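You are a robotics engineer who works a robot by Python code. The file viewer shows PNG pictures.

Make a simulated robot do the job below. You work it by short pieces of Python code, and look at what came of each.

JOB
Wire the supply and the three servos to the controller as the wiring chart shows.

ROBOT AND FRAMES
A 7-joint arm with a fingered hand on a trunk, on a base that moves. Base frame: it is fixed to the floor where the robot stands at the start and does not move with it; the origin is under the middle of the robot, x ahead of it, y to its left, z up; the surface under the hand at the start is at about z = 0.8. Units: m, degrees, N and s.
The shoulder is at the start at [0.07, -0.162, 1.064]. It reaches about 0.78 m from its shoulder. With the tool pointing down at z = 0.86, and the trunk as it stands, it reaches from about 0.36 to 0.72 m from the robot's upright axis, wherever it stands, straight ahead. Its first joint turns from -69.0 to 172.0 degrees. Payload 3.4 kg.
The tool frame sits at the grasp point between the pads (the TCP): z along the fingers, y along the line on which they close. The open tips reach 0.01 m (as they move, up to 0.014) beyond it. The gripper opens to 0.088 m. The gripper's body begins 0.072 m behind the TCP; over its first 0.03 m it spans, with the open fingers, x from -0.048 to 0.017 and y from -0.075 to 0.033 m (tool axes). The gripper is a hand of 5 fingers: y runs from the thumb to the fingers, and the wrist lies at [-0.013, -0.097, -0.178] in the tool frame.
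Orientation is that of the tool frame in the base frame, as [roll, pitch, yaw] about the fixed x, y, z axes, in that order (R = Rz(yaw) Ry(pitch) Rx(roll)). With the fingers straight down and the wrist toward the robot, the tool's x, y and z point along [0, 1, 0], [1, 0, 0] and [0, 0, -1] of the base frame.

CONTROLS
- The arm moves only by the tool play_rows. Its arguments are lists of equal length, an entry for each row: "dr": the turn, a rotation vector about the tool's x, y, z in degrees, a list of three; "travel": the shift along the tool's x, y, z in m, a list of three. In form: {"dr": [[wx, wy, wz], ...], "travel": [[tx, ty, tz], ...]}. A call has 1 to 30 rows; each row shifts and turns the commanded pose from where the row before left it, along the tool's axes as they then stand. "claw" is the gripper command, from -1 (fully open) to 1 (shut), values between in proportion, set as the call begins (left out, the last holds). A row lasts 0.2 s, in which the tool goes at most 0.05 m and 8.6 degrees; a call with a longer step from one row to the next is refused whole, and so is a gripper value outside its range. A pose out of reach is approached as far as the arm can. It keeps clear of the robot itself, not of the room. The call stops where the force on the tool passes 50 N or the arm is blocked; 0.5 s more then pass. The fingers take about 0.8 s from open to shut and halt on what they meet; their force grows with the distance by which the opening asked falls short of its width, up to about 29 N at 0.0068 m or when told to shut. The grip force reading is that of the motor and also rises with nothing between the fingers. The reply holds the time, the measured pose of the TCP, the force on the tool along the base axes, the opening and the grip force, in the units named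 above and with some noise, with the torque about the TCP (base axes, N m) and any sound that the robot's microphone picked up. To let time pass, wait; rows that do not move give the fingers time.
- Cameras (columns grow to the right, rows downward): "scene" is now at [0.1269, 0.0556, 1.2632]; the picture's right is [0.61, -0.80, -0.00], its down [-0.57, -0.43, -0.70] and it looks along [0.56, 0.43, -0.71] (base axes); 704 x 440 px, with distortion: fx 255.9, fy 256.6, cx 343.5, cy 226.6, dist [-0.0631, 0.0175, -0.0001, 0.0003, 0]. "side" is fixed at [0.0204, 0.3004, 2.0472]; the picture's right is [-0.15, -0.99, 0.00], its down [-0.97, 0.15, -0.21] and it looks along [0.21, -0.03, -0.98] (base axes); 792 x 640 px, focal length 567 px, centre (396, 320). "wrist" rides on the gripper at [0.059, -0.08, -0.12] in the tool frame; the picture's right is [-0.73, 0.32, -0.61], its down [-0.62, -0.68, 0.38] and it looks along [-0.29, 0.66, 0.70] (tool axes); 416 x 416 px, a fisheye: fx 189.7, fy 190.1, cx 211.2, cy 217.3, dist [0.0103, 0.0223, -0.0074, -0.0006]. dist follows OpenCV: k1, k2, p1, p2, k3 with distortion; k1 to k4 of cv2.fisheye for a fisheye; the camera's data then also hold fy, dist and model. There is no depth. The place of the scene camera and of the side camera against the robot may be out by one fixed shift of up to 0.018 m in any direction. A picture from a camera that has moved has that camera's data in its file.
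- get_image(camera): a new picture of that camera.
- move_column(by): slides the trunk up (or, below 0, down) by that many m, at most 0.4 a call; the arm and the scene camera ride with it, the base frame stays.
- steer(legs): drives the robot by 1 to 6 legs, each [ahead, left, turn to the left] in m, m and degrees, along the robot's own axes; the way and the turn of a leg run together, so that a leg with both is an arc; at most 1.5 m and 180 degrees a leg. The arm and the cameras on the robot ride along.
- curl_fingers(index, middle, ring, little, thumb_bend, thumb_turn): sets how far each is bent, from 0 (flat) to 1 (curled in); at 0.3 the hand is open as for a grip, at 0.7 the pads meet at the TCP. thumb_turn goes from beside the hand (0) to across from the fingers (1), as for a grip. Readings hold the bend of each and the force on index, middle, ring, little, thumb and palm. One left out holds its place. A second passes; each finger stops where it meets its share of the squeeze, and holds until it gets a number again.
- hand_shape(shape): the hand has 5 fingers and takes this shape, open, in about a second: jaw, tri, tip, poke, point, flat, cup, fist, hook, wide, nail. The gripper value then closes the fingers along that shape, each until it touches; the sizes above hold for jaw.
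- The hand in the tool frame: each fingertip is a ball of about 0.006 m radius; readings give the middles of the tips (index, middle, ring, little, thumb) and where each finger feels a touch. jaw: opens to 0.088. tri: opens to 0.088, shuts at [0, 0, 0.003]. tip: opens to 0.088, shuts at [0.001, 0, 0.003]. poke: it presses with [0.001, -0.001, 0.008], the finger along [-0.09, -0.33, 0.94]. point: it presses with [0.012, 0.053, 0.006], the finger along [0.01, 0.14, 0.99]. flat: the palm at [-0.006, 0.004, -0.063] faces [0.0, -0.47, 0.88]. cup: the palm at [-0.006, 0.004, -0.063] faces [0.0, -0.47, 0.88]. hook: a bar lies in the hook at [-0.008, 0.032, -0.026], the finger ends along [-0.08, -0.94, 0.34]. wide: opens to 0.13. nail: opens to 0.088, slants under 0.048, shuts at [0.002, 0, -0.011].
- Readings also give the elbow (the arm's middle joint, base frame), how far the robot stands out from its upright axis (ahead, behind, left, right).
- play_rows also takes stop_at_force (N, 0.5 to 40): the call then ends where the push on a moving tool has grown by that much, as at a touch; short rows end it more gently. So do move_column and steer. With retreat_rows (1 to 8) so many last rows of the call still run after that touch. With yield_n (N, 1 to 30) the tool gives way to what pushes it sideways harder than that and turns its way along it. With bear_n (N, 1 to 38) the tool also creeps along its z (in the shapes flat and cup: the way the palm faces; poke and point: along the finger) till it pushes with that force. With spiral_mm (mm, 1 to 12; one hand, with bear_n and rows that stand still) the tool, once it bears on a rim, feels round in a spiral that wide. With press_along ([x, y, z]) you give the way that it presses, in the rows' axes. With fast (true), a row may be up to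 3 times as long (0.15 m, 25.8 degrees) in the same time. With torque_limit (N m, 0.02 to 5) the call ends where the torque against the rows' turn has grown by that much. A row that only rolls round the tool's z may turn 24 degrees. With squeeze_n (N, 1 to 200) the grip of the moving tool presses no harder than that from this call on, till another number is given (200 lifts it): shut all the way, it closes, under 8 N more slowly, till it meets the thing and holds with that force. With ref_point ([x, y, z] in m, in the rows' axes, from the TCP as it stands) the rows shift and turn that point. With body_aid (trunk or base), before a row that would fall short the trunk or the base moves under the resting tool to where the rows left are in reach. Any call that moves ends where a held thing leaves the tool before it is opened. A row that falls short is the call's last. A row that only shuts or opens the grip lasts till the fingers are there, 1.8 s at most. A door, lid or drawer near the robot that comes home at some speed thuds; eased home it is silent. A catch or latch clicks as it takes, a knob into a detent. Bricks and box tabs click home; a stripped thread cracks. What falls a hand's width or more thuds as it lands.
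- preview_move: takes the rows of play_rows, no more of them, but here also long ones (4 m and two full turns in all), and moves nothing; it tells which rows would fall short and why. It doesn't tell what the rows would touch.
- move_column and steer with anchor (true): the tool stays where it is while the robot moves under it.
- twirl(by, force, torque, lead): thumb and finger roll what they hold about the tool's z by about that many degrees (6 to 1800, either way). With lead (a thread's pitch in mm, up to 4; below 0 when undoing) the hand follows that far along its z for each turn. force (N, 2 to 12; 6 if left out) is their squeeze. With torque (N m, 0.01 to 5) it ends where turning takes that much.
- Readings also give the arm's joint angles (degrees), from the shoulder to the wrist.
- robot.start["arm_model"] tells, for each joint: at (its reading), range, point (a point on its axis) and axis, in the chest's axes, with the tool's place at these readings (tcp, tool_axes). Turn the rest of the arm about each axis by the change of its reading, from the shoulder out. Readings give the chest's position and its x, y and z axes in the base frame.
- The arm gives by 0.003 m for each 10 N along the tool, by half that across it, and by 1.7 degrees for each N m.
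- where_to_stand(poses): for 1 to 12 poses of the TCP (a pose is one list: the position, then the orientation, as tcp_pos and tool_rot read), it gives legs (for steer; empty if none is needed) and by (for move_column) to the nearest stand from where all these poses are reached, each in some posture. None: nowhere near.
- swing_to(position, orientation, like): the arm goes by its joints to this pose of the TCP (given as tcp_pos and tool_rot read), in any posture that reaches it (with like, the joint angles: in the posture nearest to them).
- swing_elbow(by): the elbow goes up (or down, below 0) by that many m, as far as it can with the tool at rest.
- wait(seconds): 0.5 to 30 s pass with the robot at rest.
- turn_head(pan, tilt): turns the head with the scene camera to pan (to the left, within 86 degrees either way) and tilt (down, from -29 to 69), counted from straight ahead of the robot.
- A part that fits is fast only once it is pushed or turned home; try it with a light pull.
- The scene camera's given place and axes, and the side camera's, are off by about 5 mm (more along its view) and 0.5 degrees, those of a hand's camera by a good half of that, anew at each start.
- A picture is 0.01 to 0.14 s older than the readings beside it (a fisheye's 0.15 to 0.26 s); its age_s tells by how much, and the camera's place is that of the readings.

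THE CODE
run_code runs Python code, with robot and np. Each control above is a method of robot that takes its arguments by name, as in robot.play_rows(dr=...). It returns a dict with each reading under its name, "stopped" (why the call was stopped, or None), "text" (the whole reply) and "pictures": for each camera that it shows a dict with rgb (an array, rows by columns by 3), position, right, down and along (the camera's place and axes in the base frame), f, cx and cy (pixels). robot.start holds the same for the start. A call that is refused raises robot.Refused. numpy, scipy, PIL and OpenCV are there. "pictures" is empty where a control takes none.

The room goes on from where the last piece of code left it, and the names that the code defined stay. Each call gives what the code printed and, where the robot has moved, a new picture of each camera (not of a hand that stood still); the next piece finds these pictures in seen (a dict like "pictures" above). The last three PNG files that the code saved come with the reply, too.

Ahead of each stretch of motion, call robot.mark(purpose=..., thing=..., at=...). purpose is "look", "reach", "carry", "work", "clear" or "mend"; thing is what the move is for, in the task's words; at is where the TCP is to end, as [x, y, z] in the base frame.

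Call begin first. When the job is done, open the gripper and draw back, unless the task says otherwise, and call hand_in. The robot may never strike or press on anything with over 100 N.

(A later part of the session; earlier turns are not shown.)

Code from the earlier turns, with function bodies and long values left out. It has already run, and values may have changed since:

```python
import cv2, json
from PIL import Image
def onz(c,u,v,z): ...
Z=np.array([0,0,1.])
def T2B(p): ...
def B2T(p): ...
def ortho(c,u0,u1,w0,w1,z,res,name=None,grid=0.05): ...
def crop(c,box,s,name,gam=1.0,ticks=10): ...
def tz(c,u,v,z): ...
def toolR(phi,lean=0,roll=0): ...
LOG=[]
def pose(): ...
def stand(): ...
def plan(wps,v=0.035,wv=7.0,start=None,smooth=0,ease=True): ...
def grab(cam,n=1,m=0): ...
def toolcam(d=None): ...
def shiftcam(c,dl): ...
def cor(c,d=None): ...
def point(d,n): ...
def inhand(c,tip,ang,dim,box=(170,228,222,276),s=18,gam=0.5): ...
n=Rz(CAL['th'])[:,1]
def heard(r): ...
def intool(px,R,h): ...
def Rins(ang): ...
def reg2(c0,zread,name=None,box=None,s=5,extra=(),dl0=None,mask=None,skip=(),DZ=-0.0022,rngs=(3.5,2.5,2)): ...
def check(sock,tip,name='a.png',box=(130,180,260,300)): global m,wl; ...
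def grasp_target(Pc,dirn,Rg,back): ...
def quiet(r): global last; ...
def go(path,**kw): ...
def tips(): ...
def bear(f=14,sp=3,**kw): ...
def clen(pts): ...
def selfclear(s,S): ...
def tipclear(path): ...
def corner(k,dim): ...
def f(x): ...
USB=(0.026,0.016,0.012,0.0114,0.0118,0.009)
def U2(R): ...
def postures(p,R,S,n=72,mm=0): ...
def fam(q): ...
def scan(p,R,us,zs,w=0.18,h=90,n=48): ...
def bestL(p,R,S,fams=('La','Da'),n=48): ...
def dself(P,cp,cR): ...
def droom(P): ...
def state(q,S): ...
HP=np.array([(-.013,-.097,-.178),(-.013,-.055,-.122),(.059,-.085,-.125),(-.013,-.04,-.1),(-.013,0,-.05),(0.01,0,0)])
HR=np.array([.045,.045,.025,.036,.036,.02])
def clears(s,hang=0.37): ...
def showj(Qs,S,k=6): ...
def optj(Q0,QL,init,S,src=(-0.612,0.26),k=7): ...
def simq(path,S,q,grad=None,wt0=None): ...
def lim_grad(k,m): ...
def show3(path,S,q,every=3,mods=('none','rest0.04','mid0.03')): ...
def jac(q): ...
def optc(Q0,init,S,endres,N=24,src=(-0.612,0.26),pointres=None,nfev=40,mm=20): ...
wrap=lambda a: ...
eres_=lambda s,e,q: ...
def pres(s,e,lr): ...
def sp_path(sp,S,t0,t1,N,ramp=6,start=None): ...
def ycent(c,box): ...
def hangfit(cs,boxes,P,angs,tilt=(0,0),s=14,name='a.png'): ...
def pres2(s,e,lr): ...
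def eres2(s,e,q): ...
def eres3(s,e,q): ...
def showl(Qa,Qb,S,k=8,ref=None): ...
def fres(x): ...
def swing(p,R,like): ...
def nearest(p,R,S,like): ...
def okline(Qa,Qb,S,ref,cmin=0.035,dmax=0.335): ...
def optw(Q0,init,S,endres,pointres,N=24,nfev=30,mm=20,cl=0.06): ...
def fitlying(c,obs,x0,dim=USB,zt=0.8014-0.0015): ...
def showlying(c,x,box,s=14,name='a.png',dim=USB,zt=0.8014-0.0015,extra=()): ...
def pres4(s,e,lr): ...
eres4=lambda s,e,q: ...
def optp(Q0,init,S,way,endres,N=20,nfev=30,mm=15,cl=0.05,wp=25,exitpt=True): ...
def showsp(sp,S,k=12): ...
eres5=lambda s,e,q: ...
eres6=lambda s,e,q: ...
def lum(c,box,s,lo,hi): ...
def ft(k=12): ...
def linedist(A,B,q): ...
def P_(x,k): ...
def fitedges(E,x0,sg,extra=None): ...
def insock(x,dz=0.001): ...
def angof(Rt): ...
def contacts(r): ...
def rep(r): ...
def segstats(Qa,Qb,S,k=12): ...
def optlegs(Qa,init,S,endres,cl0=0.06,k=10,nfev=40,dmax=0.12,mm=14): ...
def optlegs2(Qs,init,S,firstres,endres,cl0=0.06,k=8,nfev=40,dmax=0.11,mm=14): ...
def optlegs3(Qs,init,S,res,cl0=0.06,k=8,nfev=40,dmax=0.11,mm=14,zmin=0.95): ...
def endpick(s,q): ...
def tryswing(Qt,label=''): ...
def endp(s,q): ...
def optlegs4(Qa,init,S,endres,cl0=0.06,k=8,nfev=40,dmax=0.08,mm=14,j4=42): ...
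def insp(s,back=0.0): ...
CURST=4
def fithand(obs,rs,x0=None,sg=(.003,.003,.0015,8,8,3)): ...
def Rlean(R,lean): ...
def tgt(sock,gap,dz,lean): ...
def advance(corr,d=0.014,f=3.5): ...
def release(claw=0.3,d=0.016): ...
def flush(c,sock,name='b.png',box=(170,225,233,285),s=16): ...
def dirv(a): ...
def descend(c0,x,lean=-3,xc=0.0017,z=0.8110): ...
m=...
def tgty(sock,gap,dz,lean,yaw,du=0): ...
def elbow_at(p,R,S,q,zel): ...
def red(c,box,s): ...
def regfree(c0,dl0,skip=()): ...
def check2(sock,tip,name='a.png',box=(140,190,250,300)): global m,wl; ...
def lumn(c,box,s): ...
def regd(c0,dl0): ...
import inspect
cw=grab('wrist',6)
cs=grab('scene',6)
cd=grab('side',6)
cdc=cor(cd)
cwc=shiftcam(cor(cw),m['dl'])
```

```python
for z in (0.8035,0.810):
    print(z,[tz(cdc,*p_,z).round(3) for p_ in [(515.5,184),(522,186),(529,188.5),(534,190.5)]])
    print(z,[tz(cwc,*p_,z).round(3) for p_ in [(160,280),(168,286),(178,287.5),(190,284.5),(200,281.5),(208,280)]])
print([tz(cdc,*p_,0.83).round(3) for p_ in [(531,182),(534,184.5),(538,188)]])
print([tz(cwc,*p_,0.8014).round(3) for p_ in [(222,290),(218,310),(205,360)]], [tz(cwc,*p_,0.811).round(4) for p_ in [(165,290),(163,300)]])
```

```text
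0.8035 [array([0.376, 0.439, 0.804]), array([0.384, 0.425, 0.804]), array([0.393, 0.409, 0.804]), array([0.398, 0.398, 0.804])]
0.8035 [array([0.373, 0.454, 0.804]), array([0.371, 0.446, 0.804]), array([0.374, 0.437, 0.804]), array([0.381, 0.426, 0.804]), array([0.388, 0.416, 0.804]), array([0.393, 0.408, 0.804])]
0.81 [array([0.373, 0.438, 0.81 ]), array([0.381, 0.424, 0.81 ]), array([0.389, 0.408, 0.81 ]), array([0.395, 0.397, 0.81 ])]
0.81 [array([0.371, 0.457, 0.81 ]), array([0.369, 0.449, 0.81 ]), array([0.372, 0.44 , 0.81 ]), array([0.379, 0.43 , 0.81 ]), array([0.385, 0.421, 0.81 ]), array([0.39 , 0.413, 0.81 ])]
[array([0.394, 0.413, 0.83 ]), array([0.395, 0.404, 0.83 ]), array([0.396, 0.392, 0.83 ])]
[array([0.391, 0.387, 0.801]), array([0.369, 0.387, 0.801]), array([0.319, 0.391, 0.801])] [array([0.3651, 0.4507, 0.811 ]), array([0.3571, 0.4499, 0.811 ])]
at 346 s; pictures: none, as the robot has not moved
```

```python
p,R=pose(); print(p,R.round(3),stand(),B2T(last['elbow']))
print(HP.round(3),HR)
print([ (l['clock'],l['width'],l['finger_force']) for l in LOG[-25:]])
S=stand(); q=np.array(last['joint angles'])
for (u,w,phi,lean) in [(0.41,0.424,84,0),(0.41,0.415,84,0),(0.41,0.415,84,-3),(0.41,0.415,90,-3),(0.41,0.415,78,-3),(0.398,0.413,90,0),(0.398,0.424,90,-2)]:
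    path=plan([(p-n*0.008,R),(np.array([u,w,0.811]),toolR(phi,lean))],v=0.01,wv=3)
    print(u,w,phi,lean,end=' '); show3(path,S,q,0,('none',))
```

```text
[0.3979 0.4327 0.8306] [[ 0.143  0.989  0.034]
 [ 0.989 -0.141 -0.042]
 [-0.037  0.04  -0.999]] (np.float64(-0.28409441267381474), np.float64(0.17510138402514203), np.float64(90.07100036228736), np.float64(1.2233)) [0.0509 0.4718 1.0998]
[[-0.013 -0.097 -0.178]
 [-0.013 -0.055 -0.122]
 [ 0.059 -0.085 -0.125]
 [-0.013 -0.04  -0.1  ]
 [-0.013  0.    -0.05 ]
 [ 0.01   0.     0.   ]] [0.045 0.045 0.025 0.036 0.036 0.02 ]
[(295.4, 0.0336, 0.0), (295.9, 0.0336, 0.0), (298.3, 0.0132, 11.8), (300.7, 0.0121, 12.3), (303.3, 0.0123, 12.2), (305.1, 0.0122, 11.9), (307.5, 0.0122, 12.2), (309.5, 0.0122, 12.5), (311.3, 0.0095, 24.1), (312.9, 0.0088, 24.1), (314.2, 0.0326, 0.0), (317.8, 0.032, 0.1), (319.0, 0.0322, 0.1), (319.5, 0.0322, 0.1), (320.8, 0.0146, 11.7), (321.6, 0.0133, 11.6), (324.9, 0.0119, 12.3), (326.4, 0.0119, 12.0), (327.4, 0.0119, 12.3), (329.8, 0.0118, 11.7), (331.9, 0.0109, 12.3), (333.6, 0.0113, 12.3), (334.8, 0.0113, 11.8), (336.9, 0.0112, 12.1), (346.4, 0.0059, 20.4)]
0.41 0.424 84 0 none min room 0.028 self 0.175 lead 1.000 1.000 at [4 0 0 0] margin 28 at 4 err 0.000 end [ 59.  35. 119.  58. -66. -32. -11.] [0.07 0.45 1.09]
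0.41 0.415 84 0 none min room 0.020 self 0.175 lead 1.000 1.000 at [4 0 0 0] margin 28 at 4 err 0.000 end [ 59.  35. 119.  60. -64. -33. -14.] [0.07 0.44 1.09]
0.41 0.415 84 -3 none min room 0.018 self 0.175 lead 1.000 1.000 at [4 0 0 0] margin 27 at 4 err 0.000 end [ 59.  35. 120.  61. -57. -34. -19.] [0.07 0.44 1.09]
0.41 0.415 90 -3 none min room 0.017 self 0.175 lead 1.000 1.000 at [5 0 0 0] margin 28 at 5 err 0.000 end [ 58.  35. 119.  62. -49. -37. -29.] [0.07 0.44 1.08]
0.41 0.415 78 -3 none min room 0.019 self 0.175 lead 1.000 1.000 at [4 0 0 0] margin 27 at 4 err 0.000 end [ 60.  35. 120.  60. -67. -32.  -6.] [0.07 0.45 1.09]
0.398 0.413 90 0 none min room 0.025 self 0.175 lead 1.000 1.000 at [4 0 0 0] margin 29 at 4 err 0.000 end [ 59.  32. 118.  66. -51. -37. -29.] [0.06 0.45 1.08]
0.398 0.424 90 -2 none min room 0.030 self 0.175 lead 1.000 1.000 at [4 0 0 0] margin 28 at 4 err 0.000 end [ 59.  32. 119.  65. -50. -37. -29.] [0.06 0.45 1.09]
at 346 s; pictures: none, as the robot has not moved
```

```python
robot.mark(purpose="mend",thing="red lead's plug: lay it down to grip it anew",at=T2B([0.41,0.423,0.811]).tolist())
p,R=pose(); Rg=toolR(84,-3); pg=np.array([0.410,0.423,0.8145])
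path=plan([(p-n*0.008+[0.002,0,0],R),(pg+Z*0.006,Rg),(pg,Rg)],v=0.008,wv=2.5,smooth=4)
r=go(path,squeeze_n=12); rep(r)
p,R=pose()
r=go([(p-Z*0.001*k,R) for k in range(0,6)],stop_at_force=1.5); rep(r)
cw=grab('wrist',6); cw['st']=CURST; crop(cw,(150,210,250,300),12,'a.png',gam=0.55)
cd=grab('side',6); crop(cd,(490,150,570,210),16,'b.png',gam=0.7)
```

```text
t 347.9 stop  p [0.4118 0.4274 0.8163] phi 83.8 zdir [ 0.011  0.053 -0.999] F [-0.3  0.6 -0.4] w 0.0071 gf 8.6
   q [60.5, 34.0, 118.7, 61.9, -58.2, -33.8, -17.4] el [0.07  0.449 1.093] stand [-0.283  0.177 90.046  1.224]
    [] T [ 0.03 -0.03 -0.01] [[0.0076, 0.008, 0.0021], [-0.0086, 0.0095, 0.0024], [0.0038, -0.0083, 0.0031]] [1.5, 6.9, 0.1, 0.1, 7.9, 0.0] mF 
t 349.2 stop stopped in row 4: the force on the tool  p [0.4115 0.4257 0.8149] phi 83.9 zdir [ 0.011  0.053 -0.999] F [0.1 0.2 0.2] w 0.0072 gf 11.4
   q [60.3, 34.0, 118.7, 61.7, -58.1, -33.8, -17.4] el [0.069 0.45  1.093] stand [-0.283  0.176 90.05   1.224]
    [] T [ 0.    0.   -0.02] [[0.0078, 0.0069, 0.002], [-0.0059, 0.0092, 0.0031], [0.002, -0.0099, 0.0038]] [2.2, 10.8, 0.1, 0.1, 11.3, 0.1] mF
at 349 s; pictures: scene, wrist, side, a.png, b.png
```

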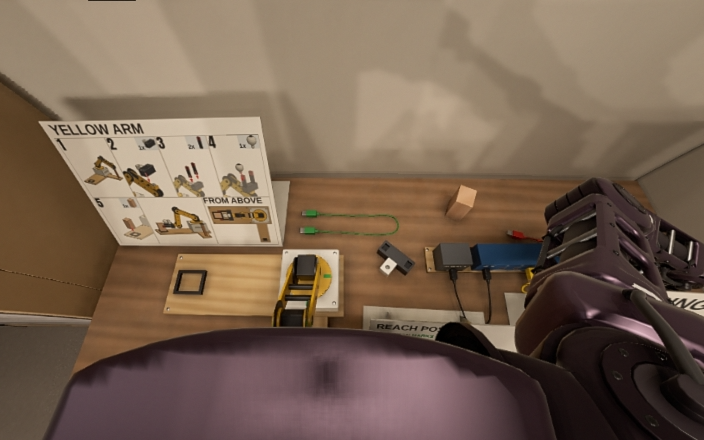

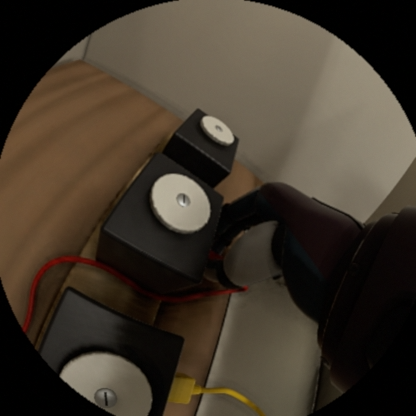

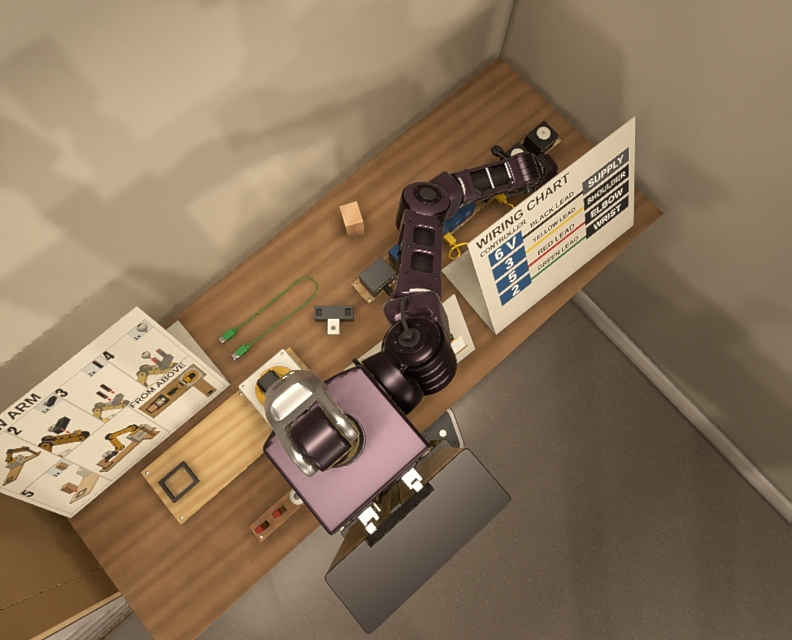

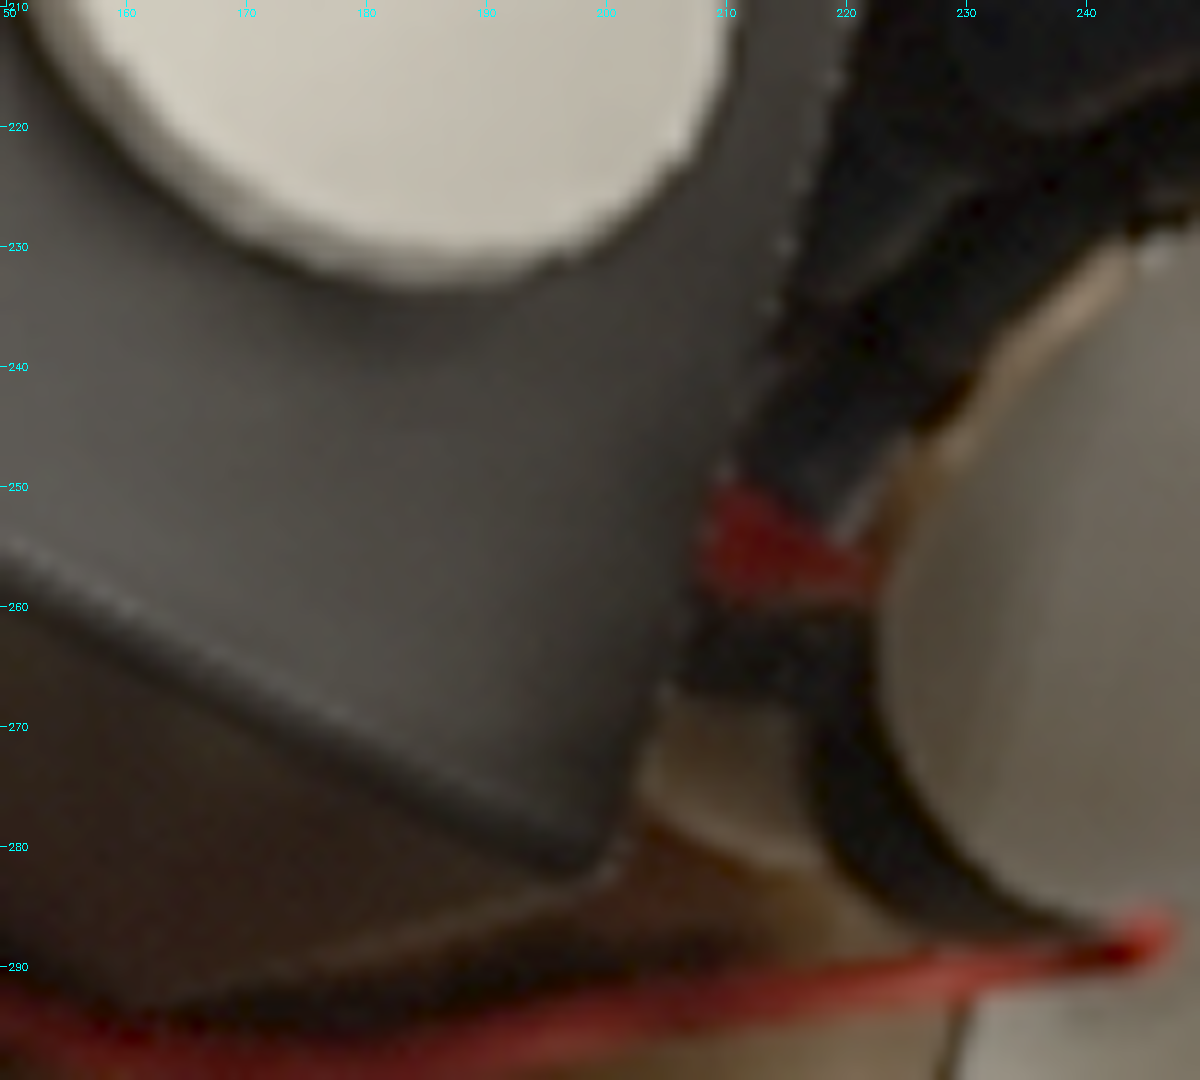

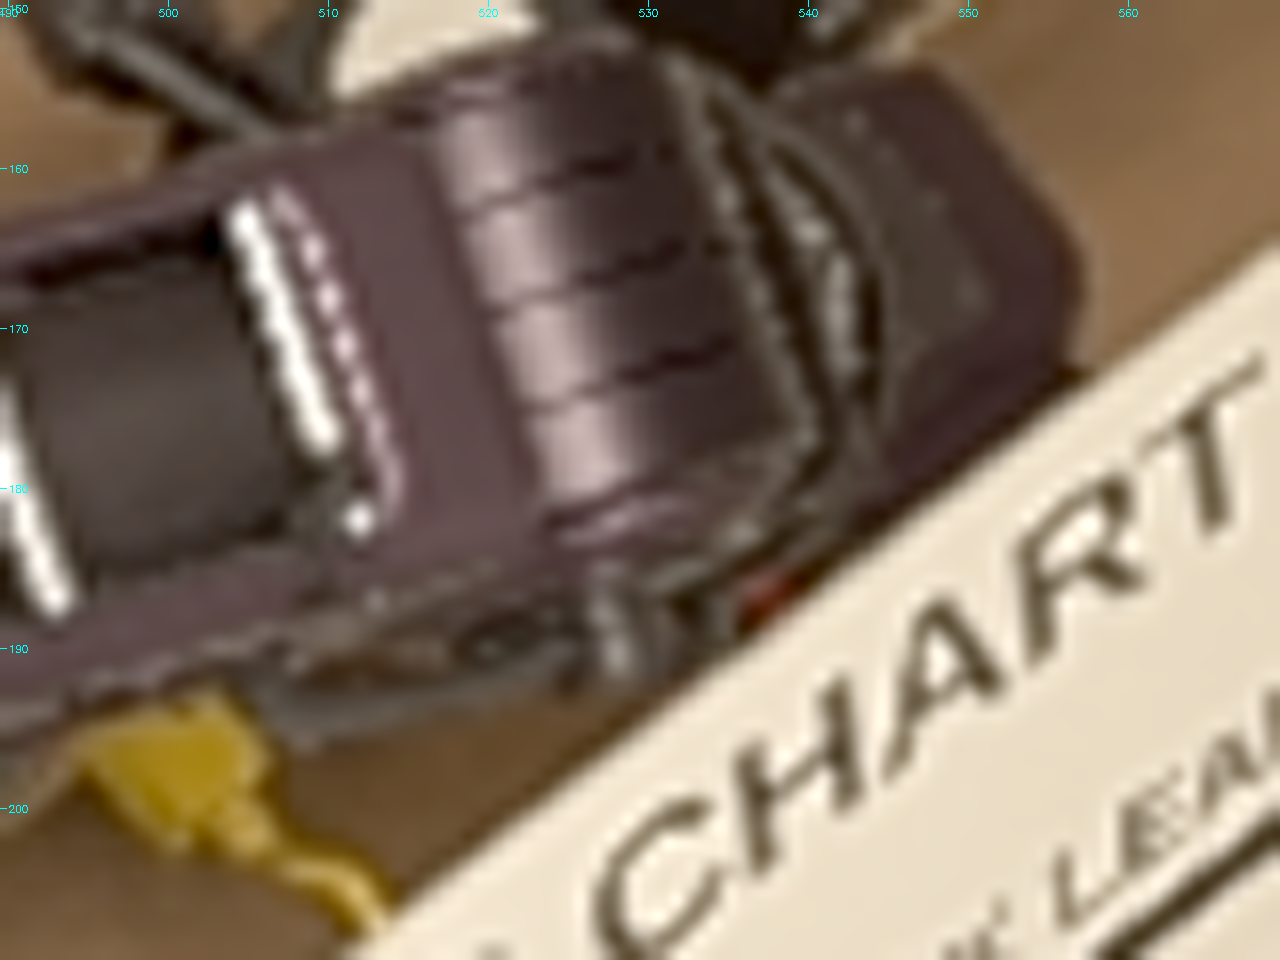

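```python
for l in LOG[-12:]:
    print(l['clock'],l['width'],l['finger_force'],[l['fingertips'][i] for i in (0,1,4)],[l['touch'][i] for i in (0,1,4)] if l.get('touch') else None,l['finger forces'])
print(last['text'])
cw=grab('wrist',12); cw['st']=CURST
t=toolcam(); t['rgb']=cw['rgb']
ims=[inhand(cw,[0.017,-0.003,0.003],[y_,0,0],USB,box=(190,235,240,285),s=14) for y_ in (-9,5)]
Image.fromarray(np.hstack(ims)).save('a.png')
```

```text
321.6 0.0133 11.6 [[0.0067, 0.0131, 0.0029], [-0.0078, 0.0116, 0.0033], [-0.0003, -0.0108, 0.002]] [[0.0081, 0.0089, 0.0019], [-0.0079, 0.0086, 0.0031], [-0.0001, -0.0072, 0.0026]] [5.0, 6.2, 0.0, 0.1, 11.1, 0.1]
324.9 0.0119 12.3 [[0.0067, 0.0131, 0.0029], [-0.0086, 0.011, 0.0035], [0.0002, -0.0124, 0.003]] [[0.0081, 0.0091, 0.0031], [-0.0078, 0.0084, 0.003], [-0.0005, -0.0083, 0.0036]] [4.4, 6.0, 0.0, 0.1, 10.4, 0.1]
326.4 0.0119 12.0 [[0.0067, 0.0131, 0.0029], [-0.0086, 0.011, 0.0035], [0.0002, -0.0124, 0.003]] [[0.0079, 0.0093, 0.0029], [-0.0076, 0.0076, 0.0027], [0.0004, -0.0076, 0.0027]] [4.3, 6.1, 0.0, 0.0, 10.4, 0.0]
327.4 0.0119 12.3 [[0.0067, 0.0122, 0.0024], [-0.0086, 0.011, 0.0035], [0.0002, -0.0124, 0.003]] [[0.008, 0.0088, 0.0028], [-0.0083, 0.008, 0.0035], [0.0006, -0.0081, 0.0025]] [4.3, 6.0, 0.1, 0.0, 10.3, 0.0]
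329.8 0.0118 11.7 [[0.0067, 0.0122, 0.0024], [-0.0086, 0.011, 0.0035], [0.0002, -0.0124, 0.003]] [[0.0073, 0.009, 0.0034], [-0.008, 0.0078, 0.0033], [-0.0001, -0.0077, 0.0025]] [4.3, 6.2, 0.0, 0.1, 10.4, 0.0]
331.9 0.0109 12.3 [[0.0056, 0.0117, 0.0033], [-0.0072, 0.0105, 0.003], [0.0002, -0.0124, 0.003]] [[0.0075, 0.0082, 0.0025], [-0.0059, 0.0081, 0.0024], [-0.0003, -0.0077, 0.0031]] [4.6, 6.9, 0.1, 0.0, 11.5, 0.1]
333.6 0.0113 12.3 [[0.0056, 0.0117, 0.0033], [-0.0075, 0.0126, 0.0033], [-0.0019, -0.0117, 0.0023]] [[0.0063, 0.008, 0.0027], [-0.0069, 0.0075, 0.002], [-0.0009, -0.0076, 0.0033]] [4.7, 7.0, 0.0, 0.0, 11.4, 0.0]
334.8 0.0113 11.8 [[0.0056, 0.0117, 0.0033], [-0.0064, 0.0115, 0.0031], [-0.0019, -0.0117, 0.0023]] [[0.006, 0.0074, 0.0027], [-0.0072, 0.0072, 0.0032], [-0.0009, -0.0078, 0.0028]] [4.3, 6.7, 0.1, 0.0, 11.7, 0.0]
336.9 0.0112 12.1 [[0.0068, 0.0114, 0.0026], [-0.0065, 0.0124, 0.0027], [0.0004, -0.0122, 0.0026]] [[0.0068, 0.0081, 0.0031], [-0.0067, 0.0083, 0.0032], [-0.0009, -0.0076, 0.0029]] [4.1, 6.4, 0.1, 0.0, 11.2, 0.0]
346.4 0.0059 20.4 [[0.0076, 0.008, 0.0021], [-0.007, 0.0097, 0.0025], [-0.0037, -0.0114, 0.0017]] [[0.0072, 0.0044, 0.0025], [-0.0074, 0.0056, 0.0026], [-0.0041, -0.0096, 0.0013]] [6.6, 11.4, 0.0, 0.1, 20.4, 0.0]
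347.9 0.0071 8.6 [[0.0076, 0.008, 0.0021], [-0.0086, 0.0095, 0.0024], [0.0038, -0.0083, 0.0031]] [[0.006, 0.0075, 0.0052], [-0.0071, 0.0058, 0.0029], [0.0028, -0.0083, 0.0026]] [1.5, 6.9, 0.1, 0.1, 7.9, 0.0]
349.2 0.0072 11.4 [[0.0078, 0.0069, 0.002], [-0.0059, 0.0092, 0.0031], [0.002, -0.0099, 0.0038]] [[0.0073, 0.006, 0.0041], [-0.0064, 0.0059, 0.0031], [0.0006, -0.0095, 0.0038]] [2.2, 10.8, 0.1, 0.1, 11.3, 0.1]
clock: 349.2
tcp_pos: [0.5797, -0.1204, 0.8149]
tool_rot: [179.7, -3.1, 26.2]
wrist_force: [0.2, 0.0, 0.2]
wrist_torque: [0.0, 0.0, -0.02]
width: 0.0072
finger_force: 11.4
shape: tri
bend: [0.7, 0.67, 1.0, 1.0, 0.67, 1.0]
finger forces: [2.2, 10.8, 0.1, 0.1, 11.3, 0.1]
fingertips: [[0.0078, 0.0069, 0.002], [-0.0059, 0.0092, 0.0031], [-0.0213, -0.0024, -0.0545], [-0.0304, -0.0049, -0.0593], [0.002, -0.0099, 0.0038]]
touch: [[0.0073, 0.006, 0.0041], [-0.0064, 0.0059, 0.0031], -, -, [0.0006, -0.0095, 0.0038]]
joint angles: [60.3, 34.0, 118.7, 61.7, -58.1, -33.8, -17.4]
elbow: [0.4173, 0.1818, 1.0931]
joints allow a turn about the tool's z of: [10.0, -80.0]
trunk travel left (down, up): [-0.71, 0.23]
robot x, y, heading: [-0.0048, 0.3382, 32.4]
stands out: [0.341, 0.261, 0.261, 0.739]
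chest position: [-0.0019, 0.3333, 1.2241]
chest axes: [[0.8448, 0.5351, -0.0003], [-0.5351, 0.8448, 0.0024], [0.0015, -0.0019, 1.0]]
head pan, tilt: [0.0, 65.9]
stops so far: 1
stopped in row 4: the force on the tool changed by as much as was asked; the commanded pose now lies on the row's line, as far along as the tool got
at 349 s; pictures: a.png
```

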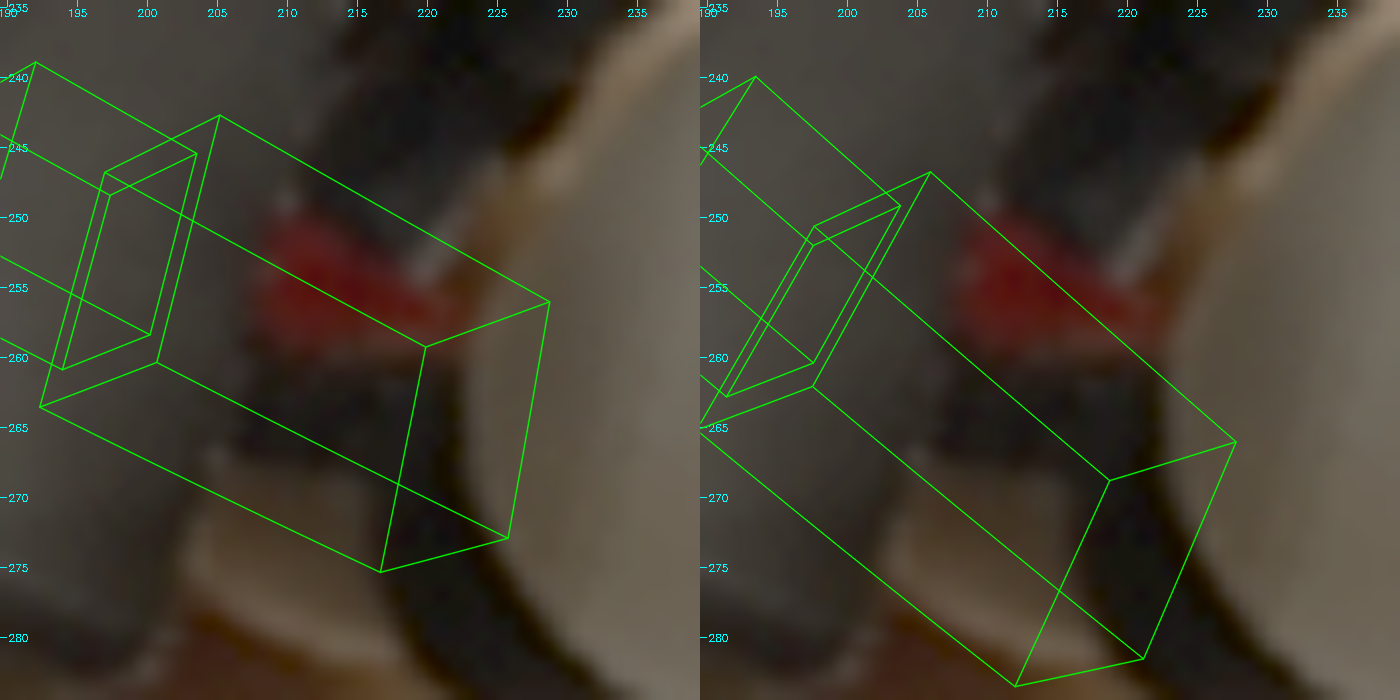

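```python
p,R=pose()
r=go([(p-Z*0.001*k+np.array([-0.0002,-0.0003,0])*k,R) for k in range(0,6)],stop_at_force=3); rep(r); tips()
cw=grab('wrist',8); cw['st']=CURST; crop(cw,(170,220,260,300),12,'a.png',gam=0.55)
```

```text
t 350.6 stop stopped in row 4: the force on the tool  p [0.4114 0.4256 0.8144] phi 83.8 zdir [ 0.011  0.053 -0.999] F [0.2 0.9 0.6] w 0.0067 gf 12.0
   q [60.1, 34.0, 118.7, 61.7, -57.9, -33.8, -17.4] el [0.07 0.45 1.09] stand [-0.283  0.177 90.046  1.224]
    [] T [ 0.06 -0.    0.  ] [[0.0073, 0.0078, 0.002], [-0.0059, 0.0092, 0.0031], [0.0007, -0.0104, 0.0027]] [3.3, 11.1, 0.0, 0.0, 11.3, 0.0] mF 
   tips [0.0073, 0.0078, 0.002] [0.0007, -0.0104, 0.0027] touch [[0.0058, 0.0056, 0.003], [-0.0061, 0.0057, 0.0031], None, None, [0.0007, -0.009, 0.0031]] [3.3, 11.1, 0.0, 0.0, 11.3, 0.0]
at 351 s; pictures: scene, wrist, side, a.png
```

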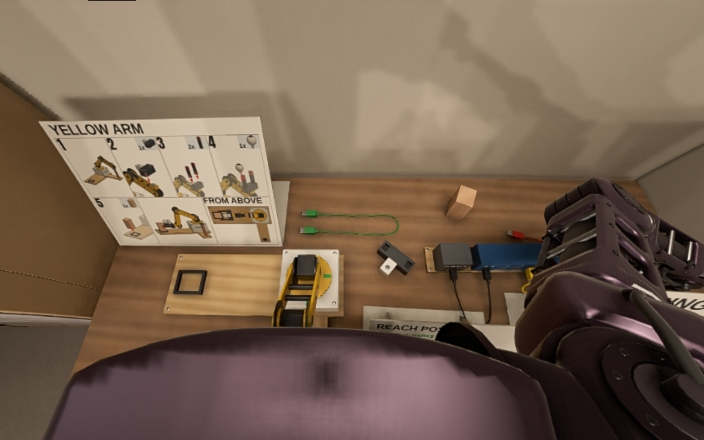

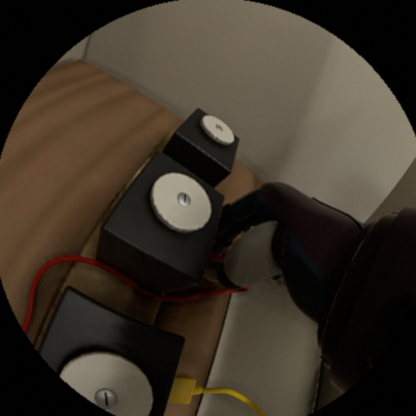

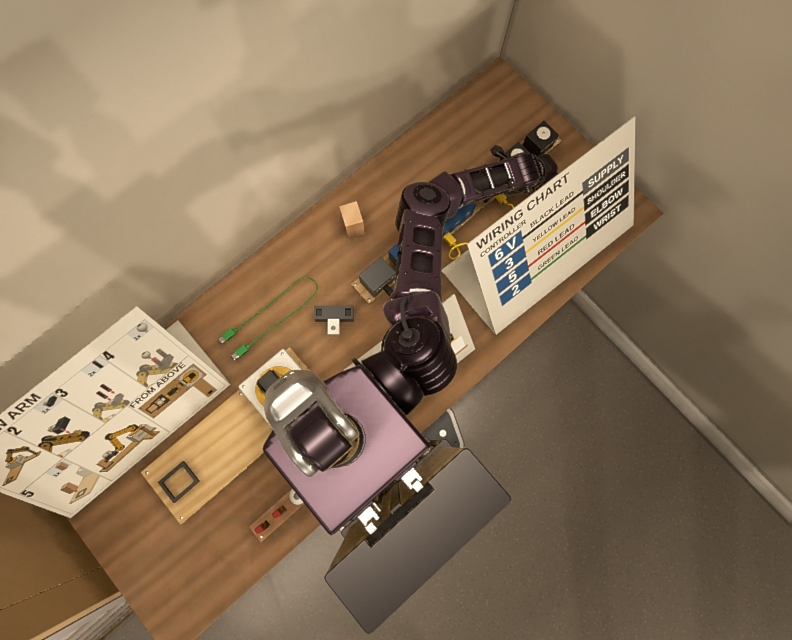

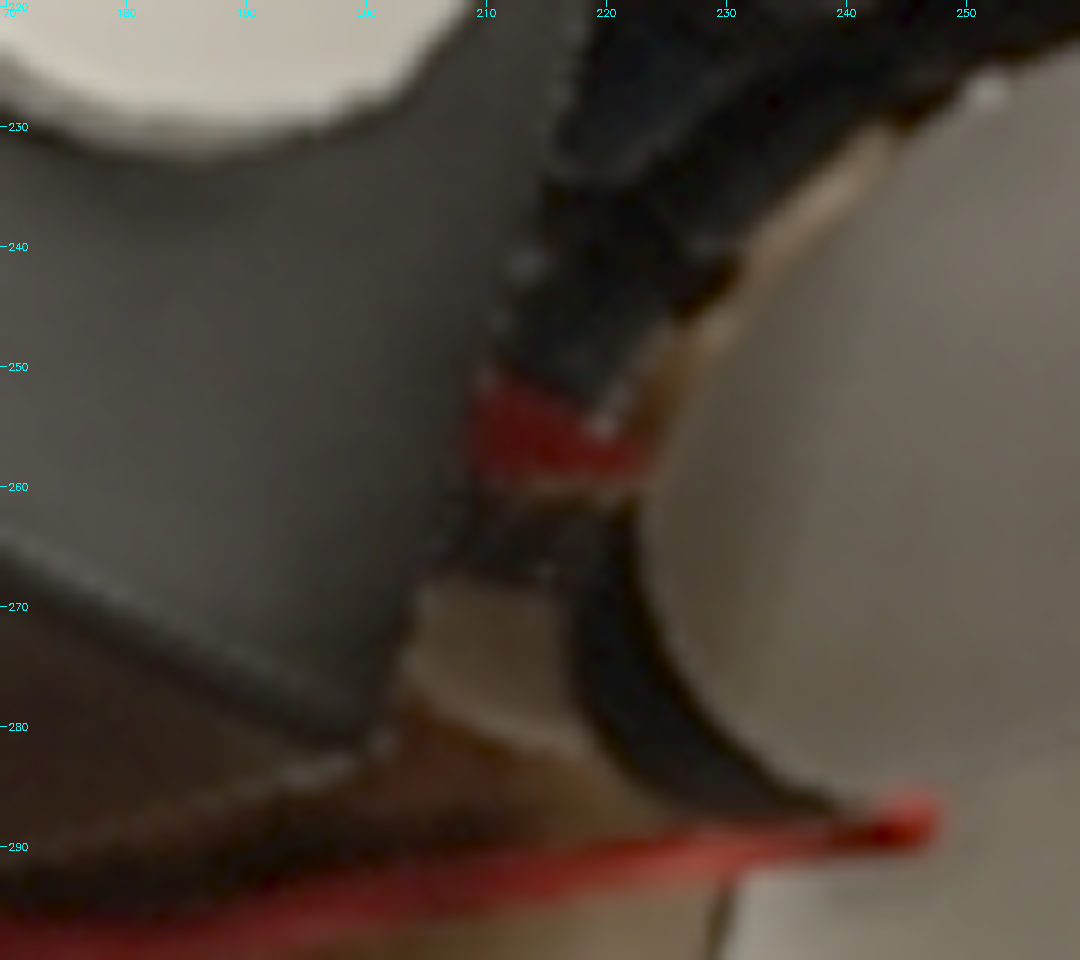

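```python
robot.mark(purpose="mend",thing="red lead's plug: grip it anew by its middle",at=T2B([0.410,0.415,0.811]).tolist())
p,R=pose()
r=go([(p,R),(p,R),(p+[-0.0005,-0.003,0],R),(p+[-0.001,-0.007,-0.0005],R),(p+[-0.0015,-0.011,-0.001],R)],claw=0.55,stop_at_force=3); rep(r); tips()
cw=grab('wrist',8); cw['st']=CURST; crop(cw,(160,210,260,300),12,'a.png',gam=0.55)
```

```text
t 352.4 stop  p [0.4114 0.4154 0.8132] phi 83.9 zdir [ 0.011  0.053 -0.999] F [ 0.8 -0.1 -0.1] w 0.0203 gf 0.0
   q [59.3, 33.9, 119.0, 63.4, -54.8, -34.8, -20.5] el [0.069 0.446 1.085] stand [-0.283  0.176 90.05   1.224]
    [] T [ 0.02  0.02 -0.01] [[0.007, 0.0157, 0.0033], [-0.0073, 0.0162, 0.0027], [-0.0001, -0.0173, 0.0032]] [0.0, 0.0, 0.1, 0.0, 0.1, 0.0] mF 
   tips [0.007, 0.0157, 0.0033] [-0.0001, -0.0173, 0.0032] touch None [0.0, 0.0, 0.1, 0.0, 0.1, 0.0]
at 352 s; pictures: scene, wrist, side, a.png
```

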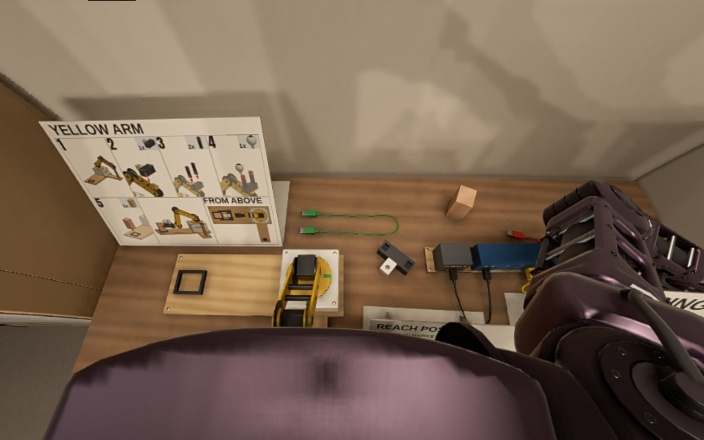

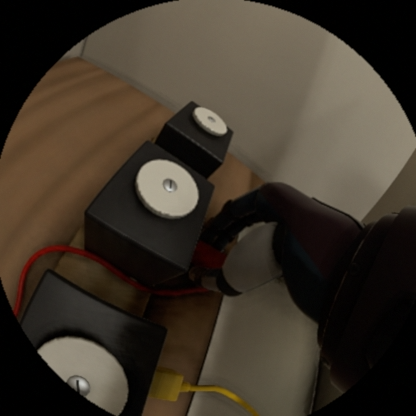

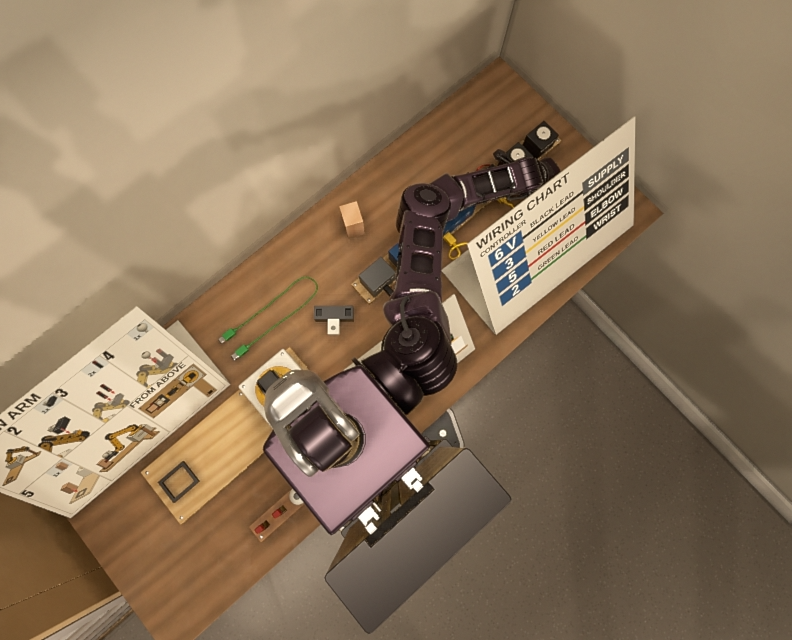

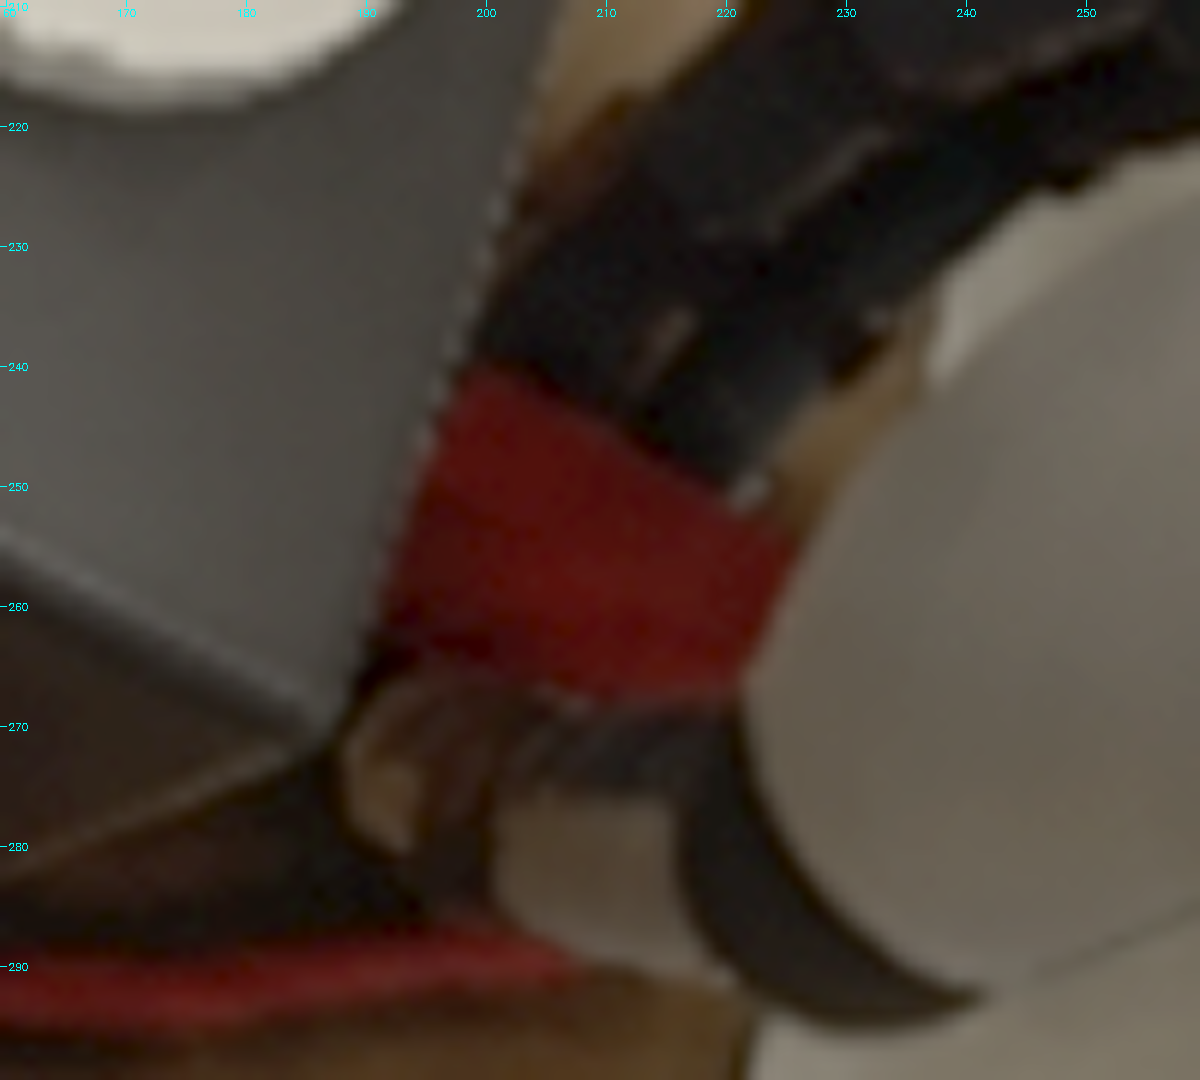

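```python
cw=grab('wrist',16); cw['st']=CURST
ims=[inhand(cw,[x_,-0.003,0.005],[-10,3,0],USB,box=(180,230,240,285),s=11,gam=0.45) for x_ in (0.018,0.022,0.026)]
Image.fromarray(np.hstack(ims)).save('a.png')
crop(cw,(180,230,240,290),20,'b.png',gam=0.4)
cd=grab('side',12); crop(cd,(500,160,560,205),24,'c.png',gam=0.6)
```

```text
at 352 s; pictures: a.png, b.png, c.png
```

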